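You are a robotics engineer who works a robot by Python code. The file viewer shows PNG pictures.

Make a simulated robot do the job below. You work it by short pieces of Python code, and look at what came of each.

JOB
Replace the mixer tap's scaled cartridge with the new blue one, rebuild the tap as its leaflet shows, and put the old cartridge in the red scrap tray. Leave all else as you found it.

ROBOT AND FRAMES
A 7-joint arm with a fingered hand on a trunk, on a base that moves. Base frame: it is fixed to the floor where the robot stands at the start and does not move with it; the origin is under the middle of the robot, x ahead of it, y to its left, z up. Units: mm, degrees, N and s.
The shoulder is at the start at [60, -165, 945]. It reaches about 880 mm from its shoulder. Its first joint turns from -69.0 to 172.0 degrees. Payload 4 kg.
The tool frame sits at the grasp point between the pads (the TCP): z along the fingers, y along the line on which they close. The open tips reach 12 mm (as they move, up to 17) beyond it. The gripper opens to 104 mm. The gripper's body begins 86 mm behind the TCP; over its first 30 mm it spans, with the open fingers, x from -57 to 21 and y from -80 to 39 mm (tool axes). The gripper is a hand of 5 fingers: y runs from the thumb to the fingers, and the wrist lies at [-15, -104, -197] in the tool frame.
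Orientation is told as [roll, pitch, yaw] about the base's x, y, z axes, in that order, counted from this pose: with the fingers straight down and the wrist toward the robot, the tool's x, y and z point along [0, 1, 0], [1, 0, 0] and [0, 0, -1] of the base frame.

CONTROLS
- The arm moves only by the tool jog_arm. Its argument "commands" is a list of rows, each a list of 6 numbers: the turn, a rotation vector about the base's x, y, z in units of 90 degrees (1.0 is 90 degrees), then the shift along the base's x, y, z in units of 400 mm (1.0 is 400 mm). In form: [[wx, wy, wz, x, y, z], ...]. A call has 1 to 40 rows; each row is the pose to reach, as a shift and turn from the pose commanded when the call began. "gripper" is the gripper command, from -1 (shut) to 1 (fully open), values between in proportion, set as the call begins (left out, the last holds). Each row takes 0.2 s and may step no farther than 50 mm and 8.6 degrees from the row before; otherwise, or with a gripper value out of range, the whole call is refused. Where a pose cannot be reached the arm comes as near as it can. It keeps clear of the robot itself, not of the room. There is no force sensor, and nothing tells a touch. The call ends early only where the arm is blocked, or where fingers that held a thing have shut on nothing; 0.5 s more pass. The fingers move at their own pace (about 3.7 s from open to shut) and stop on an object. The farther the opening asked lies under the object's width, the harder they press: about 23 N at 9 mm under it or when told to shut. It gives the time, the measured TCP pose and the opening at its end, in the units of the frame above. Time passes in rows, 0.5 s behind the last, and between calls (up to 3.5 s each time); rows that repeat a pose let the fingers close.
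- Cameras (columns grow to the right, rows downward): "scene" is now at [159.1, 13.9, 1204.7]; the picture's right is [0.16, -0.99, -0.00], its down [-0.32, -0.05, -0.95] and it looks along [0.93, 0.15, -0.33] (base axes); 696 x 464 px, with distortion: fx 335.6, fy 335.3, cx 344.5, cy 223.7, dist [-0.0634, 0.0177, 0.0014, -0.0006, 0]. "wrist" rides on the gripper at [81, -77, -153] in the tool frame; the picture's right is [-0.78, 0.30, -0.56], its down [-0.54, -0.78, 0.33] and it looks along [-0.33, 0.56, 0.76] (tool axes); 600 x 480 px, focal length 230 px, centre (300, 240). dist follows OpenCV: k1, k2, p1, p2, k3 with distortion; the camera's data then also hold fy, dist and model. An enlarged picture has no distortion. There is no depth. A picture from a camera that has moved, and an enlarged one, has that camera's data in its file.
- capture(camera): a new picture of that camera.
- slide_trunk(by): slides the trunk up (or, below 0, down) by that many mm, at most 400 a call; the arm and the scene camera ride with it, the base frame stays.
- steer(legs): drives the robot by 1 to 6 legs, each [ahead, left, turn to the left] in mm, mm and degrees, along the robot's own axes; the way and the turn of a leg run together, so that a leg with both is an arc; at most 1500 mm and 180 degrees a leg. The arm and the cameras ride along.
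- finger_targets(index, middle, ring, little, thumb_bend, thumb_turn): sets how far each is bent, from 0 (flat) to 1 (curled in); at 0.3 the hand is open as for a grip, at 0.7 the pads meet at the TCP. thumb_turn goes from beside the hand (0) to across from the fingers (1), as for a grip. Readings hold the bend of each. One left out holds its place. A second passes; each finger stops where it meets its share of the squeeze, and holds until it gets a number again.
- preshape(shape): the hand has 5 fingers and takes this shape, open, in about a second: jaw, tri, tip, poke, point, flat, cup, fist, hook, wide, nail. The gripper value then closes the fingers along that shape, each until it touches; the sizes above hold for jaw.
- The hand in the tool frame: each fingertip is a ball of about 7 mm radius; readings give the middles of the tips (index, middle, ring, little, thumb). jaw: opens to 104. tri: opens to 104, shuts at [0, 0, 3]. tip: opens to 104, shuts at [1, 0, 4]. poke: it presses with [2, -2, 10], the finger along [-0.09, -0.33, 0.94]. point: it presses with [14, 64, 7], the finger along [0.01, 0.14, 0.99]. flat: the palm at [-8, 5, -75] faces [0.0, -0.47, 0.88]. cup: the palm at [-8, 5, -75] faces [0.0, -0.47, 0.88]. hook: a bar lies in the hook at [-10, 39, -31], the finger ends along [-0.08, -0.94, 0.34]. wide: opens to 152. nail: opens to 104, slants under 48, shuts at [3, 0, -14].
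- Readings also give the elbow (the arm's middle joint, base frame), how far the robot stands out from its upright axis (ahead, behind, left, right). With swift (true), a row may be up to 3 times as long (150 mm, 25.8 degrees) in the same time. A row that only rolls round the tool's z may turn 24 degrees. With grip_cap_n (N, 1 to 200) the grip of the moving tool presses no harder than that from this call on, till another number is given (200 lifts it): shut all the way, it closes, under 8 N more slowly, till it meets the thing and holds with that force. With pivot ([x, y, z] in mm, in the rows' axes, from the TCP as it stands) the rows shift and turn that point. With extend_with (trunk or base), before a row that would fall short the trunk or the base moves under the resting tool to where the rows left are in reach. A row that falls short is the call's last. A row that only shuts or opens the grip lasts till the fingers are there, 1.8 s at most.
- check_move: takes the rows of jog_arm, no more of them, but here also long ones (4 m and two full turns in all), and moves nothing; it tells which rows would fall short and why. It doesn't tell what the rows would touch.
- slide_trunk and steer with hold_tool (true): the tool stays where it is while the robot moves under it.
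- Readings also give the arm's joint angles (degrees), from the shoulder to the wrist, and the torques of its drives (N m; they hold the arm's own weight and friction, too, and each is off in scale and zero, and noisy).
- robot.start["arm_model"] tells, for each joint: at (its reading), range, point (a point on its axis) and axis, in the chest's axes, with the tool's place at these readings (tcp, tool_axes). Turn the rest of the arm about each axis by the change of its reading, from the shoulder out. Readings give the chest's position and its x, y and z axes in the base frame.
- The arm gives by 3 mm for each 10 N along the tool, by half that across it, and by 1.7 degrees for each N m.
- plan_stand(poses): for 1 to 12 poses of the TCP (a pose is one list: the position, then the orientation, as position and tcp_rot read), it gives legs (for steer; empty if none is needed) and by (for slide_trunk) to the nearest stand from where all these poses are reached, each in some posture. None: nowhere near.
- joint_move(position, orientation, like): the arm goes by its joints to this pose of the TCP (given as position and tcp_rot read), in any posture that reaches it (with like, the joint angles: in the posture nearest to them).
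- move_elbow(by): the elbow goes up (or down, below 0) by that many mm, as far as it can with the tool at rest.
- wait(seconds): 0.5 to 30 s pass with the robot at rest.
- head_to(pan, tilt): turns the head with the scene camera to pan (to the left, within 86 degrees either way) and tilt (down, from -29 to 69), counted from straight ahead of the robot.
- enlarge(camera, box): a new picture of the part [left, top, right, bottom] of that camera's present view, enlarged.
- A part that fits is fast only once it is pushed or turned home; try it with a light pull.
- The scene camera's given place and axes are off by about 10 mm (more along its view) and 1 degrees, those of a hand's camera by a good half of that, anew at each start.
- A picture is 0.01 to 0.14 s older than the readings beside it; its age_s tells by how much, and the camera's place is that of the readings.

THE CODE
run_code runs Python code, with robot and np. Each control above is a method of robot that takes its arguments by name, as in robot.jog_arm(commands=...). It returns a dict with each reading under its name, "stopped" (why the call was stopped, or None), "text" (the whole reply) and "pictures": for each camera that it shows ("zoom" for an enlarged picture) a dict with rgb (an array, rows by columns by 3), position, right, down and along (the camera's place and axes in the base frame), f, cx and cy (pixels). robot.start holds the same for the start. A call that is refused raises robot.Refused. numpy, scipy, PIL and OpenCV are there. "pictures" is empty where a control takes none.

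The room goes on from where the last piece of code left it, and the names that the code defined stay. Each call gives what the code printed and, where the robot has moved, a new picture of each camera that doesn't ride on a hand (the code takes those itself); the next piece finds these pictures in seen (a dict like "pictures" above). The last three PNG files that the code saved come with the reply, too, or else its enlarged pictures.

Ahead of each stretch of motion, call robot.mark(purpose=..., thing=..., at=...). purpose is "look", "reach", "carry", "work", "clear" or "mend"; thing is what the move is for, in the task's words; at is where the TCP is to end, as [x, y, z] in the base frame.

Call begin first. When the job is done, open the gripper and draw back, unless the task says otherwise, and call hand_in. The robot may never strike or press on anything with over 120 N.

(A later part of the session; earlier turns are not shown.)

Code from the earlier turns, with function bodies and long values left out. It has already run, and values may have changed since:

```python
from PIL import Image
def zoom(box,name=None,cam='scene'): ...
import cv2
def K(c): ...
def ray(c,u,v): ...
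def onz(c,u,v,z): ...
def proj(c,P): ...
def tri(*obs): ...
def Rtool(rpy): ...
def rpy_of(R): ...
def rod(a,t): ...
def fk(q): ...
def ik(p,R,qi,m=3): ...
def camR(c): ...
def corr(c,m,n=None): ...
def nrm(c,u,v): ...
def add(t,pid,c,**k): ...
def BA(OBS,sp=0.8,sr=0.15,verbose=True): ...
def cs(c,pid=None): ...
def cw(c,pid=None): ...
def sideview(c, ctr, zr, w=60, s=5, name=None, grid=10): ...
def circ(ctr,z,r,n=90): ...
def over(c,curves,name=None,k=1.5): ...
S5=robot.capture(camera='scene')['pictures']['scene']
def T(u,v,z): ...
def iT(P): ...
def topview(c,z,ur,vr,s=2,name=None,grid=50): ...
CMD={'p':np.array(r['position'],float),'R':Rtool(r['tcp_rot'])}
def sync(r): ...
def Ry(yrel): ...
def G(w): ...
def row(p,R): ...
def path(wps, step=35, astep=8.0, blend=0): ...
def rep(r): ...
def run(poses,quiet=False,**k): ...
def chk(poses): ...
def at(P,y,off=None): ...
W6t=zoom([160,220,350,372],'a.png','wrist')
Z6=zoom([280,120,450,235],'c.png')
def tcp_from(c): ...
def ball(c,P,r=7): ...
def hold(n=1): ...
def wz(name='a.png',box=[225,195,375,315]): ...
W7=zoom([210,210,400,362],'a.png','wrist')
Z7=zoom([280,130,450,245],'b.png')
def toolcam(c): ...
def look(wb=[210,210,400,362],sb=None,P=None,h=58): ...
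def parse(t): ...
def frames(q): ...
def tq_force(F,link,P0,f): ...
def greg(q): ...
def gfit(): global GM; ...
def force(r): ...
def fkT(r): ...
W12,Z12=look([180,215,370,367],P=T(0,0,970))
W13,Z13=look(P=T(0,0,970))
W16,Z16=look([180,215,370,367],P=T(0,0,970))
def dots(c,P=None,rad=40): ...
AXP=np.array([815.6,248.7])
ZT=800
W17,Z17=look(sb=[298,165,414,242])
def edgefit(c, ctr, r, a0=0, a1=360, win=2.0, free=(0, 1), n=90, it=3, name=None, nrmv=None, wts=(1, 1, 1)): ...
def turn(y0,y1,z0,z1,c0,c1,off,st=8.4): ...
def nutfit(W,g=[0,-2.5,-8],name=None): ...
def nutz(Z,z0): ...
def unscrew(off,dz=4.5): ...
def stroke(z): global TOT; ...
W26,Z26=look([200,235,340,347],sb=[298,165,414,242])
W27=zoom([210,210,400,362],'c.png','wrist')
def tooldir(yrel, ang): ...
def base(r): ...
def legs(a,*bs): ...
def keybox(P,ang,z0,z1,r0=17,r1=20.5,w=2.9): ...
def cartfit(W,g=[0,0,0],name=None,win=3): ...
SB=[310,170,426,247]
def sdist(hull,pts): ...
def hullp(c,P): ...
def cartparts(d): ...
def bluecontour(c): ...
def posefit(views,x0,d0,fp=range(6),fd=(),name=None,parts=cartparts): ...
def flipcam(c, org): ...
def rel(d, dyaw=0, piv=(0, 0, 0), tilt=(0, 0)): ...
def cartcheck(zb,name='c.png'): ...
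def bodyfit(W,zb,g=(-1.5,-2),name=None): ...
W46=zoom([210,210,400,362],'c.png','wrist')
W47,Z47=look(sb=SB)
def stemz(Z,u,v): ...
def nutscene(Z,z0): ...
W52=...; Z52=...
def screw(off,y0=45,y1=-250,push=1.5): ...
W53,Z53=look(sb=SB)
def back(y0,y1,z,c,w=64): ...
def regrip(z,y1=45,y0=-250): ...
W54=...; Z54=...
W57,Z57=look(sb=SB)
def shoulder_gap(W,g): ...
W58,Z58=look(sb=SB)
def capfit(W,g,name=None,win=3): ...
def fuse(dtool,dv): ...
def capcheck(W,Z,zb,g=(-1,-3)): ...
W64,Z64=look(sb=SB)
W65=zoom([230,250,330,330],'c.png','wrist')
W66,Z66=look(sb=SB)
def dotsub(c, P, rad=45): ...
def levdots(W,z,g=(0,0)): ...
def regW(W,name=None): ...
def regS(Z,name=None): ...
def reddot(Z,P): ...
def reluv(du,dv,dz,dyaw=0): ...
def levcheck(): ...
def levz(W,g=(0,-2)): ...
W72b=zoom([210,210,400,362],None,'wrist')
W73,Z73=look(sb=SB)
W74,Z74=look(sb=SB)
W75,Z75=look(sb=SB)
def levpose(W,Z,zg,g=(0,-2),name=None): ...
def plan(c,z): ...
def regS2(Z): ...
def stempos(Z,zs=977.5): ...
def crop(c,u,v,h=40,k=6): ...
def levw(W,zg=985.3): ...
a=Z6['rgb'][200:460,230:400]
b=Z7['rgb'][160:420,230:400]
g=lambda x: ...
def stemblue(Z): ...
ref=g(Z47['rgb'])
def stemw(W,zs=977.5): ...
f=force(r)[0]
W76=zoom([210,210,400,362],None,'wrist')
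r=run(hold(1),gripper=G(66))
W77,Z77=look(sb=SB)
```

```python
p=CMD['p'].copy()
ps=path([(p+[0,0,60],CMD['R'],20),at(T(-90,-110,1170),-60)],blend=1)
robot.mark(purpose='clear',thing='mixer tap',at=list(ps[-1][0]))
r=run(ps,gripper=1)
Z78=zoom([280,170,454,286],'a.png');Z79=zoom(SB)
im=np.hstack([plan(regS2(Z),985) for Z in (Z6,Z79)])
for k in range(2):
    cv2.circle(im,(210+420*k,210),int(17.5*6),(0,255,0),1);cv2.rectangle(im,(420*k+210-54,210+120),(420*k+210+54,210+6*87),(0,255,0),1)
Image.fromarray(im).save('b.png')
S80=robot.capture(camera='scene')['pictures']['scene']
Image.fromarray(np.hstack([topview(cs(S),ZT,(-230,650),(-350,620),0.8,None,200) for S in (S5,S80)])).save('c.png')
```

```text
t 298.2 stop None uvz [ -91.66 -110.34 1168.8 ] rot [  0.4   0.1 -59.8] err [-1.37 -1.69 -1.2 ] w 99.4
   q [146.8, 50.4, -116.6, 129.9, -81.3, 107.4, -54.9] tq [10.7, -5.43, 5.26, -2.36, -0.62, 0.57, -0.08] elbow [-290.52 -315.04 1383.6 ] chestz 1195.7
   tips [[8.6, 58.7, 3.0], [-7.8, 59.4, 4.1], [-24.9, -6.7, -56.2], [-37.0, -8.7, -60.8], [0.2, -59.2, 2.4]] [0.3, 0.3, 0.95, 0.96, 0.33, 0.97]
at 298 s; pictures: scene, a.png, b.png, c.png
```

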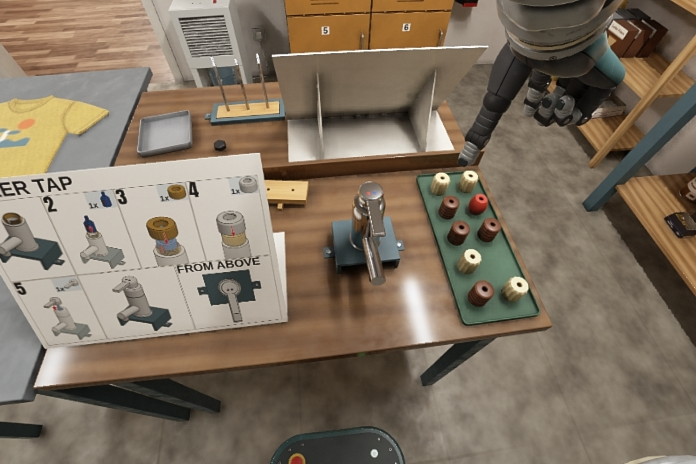

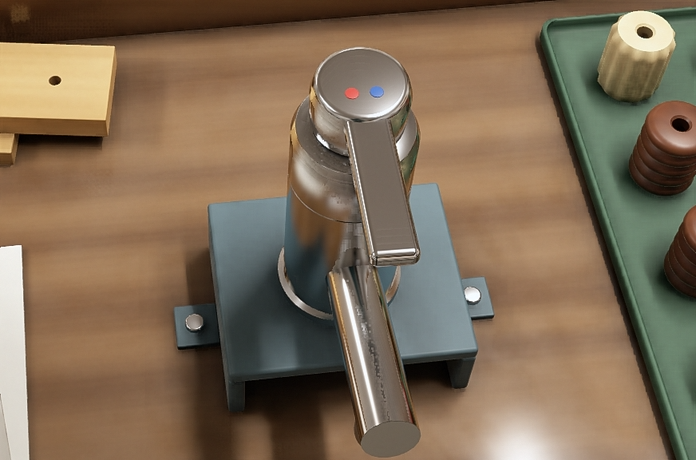

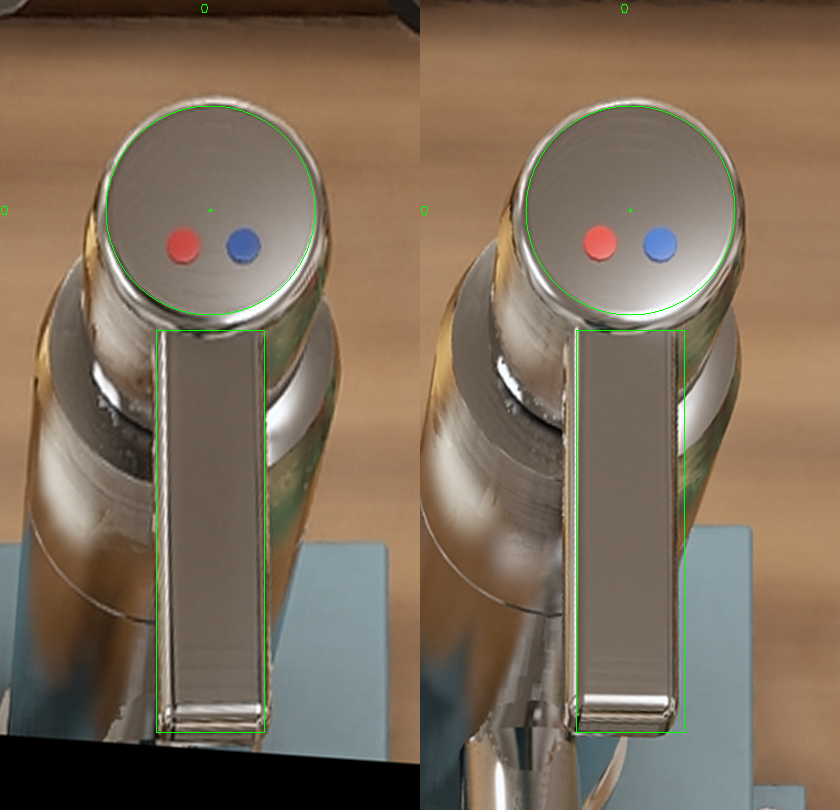

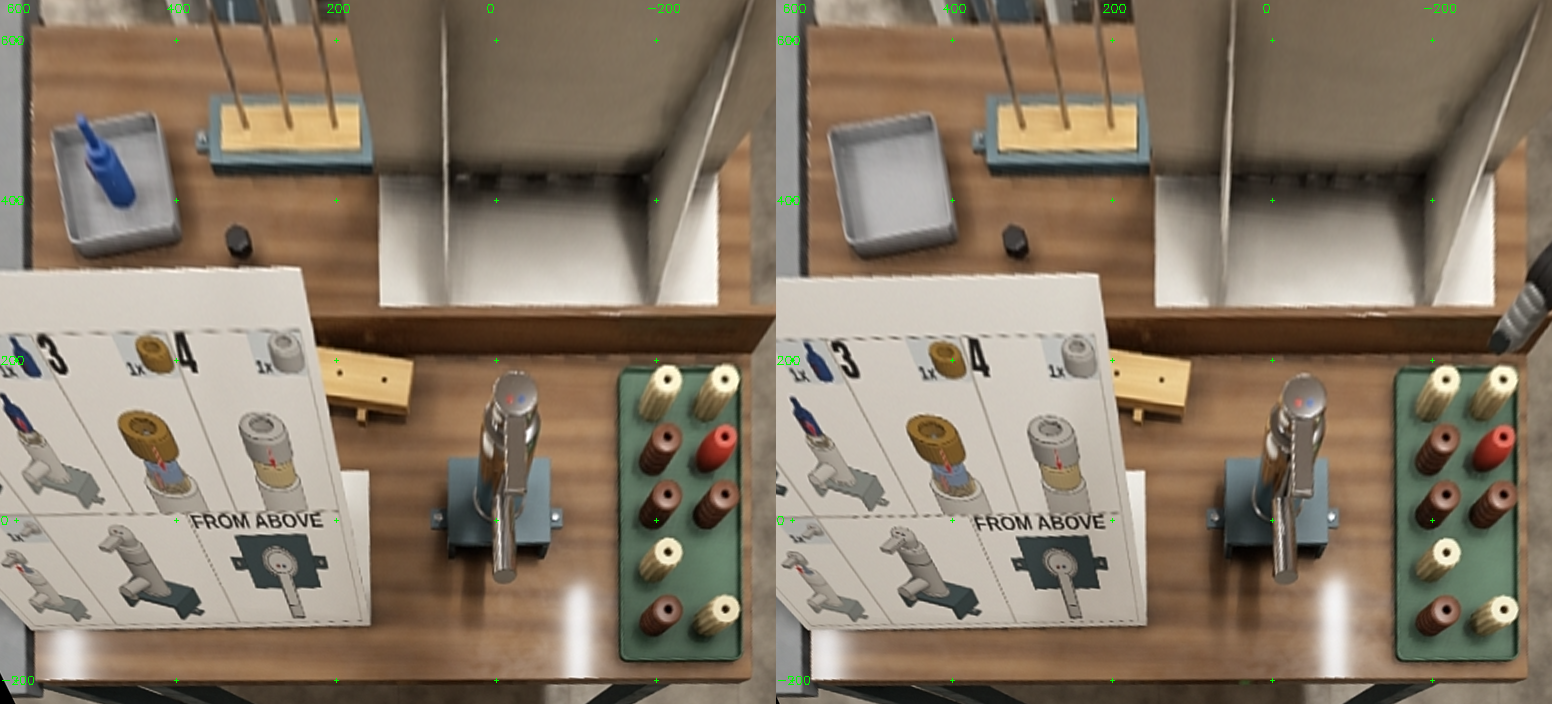

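Request:
hand_in()

```text
Handed in.
```

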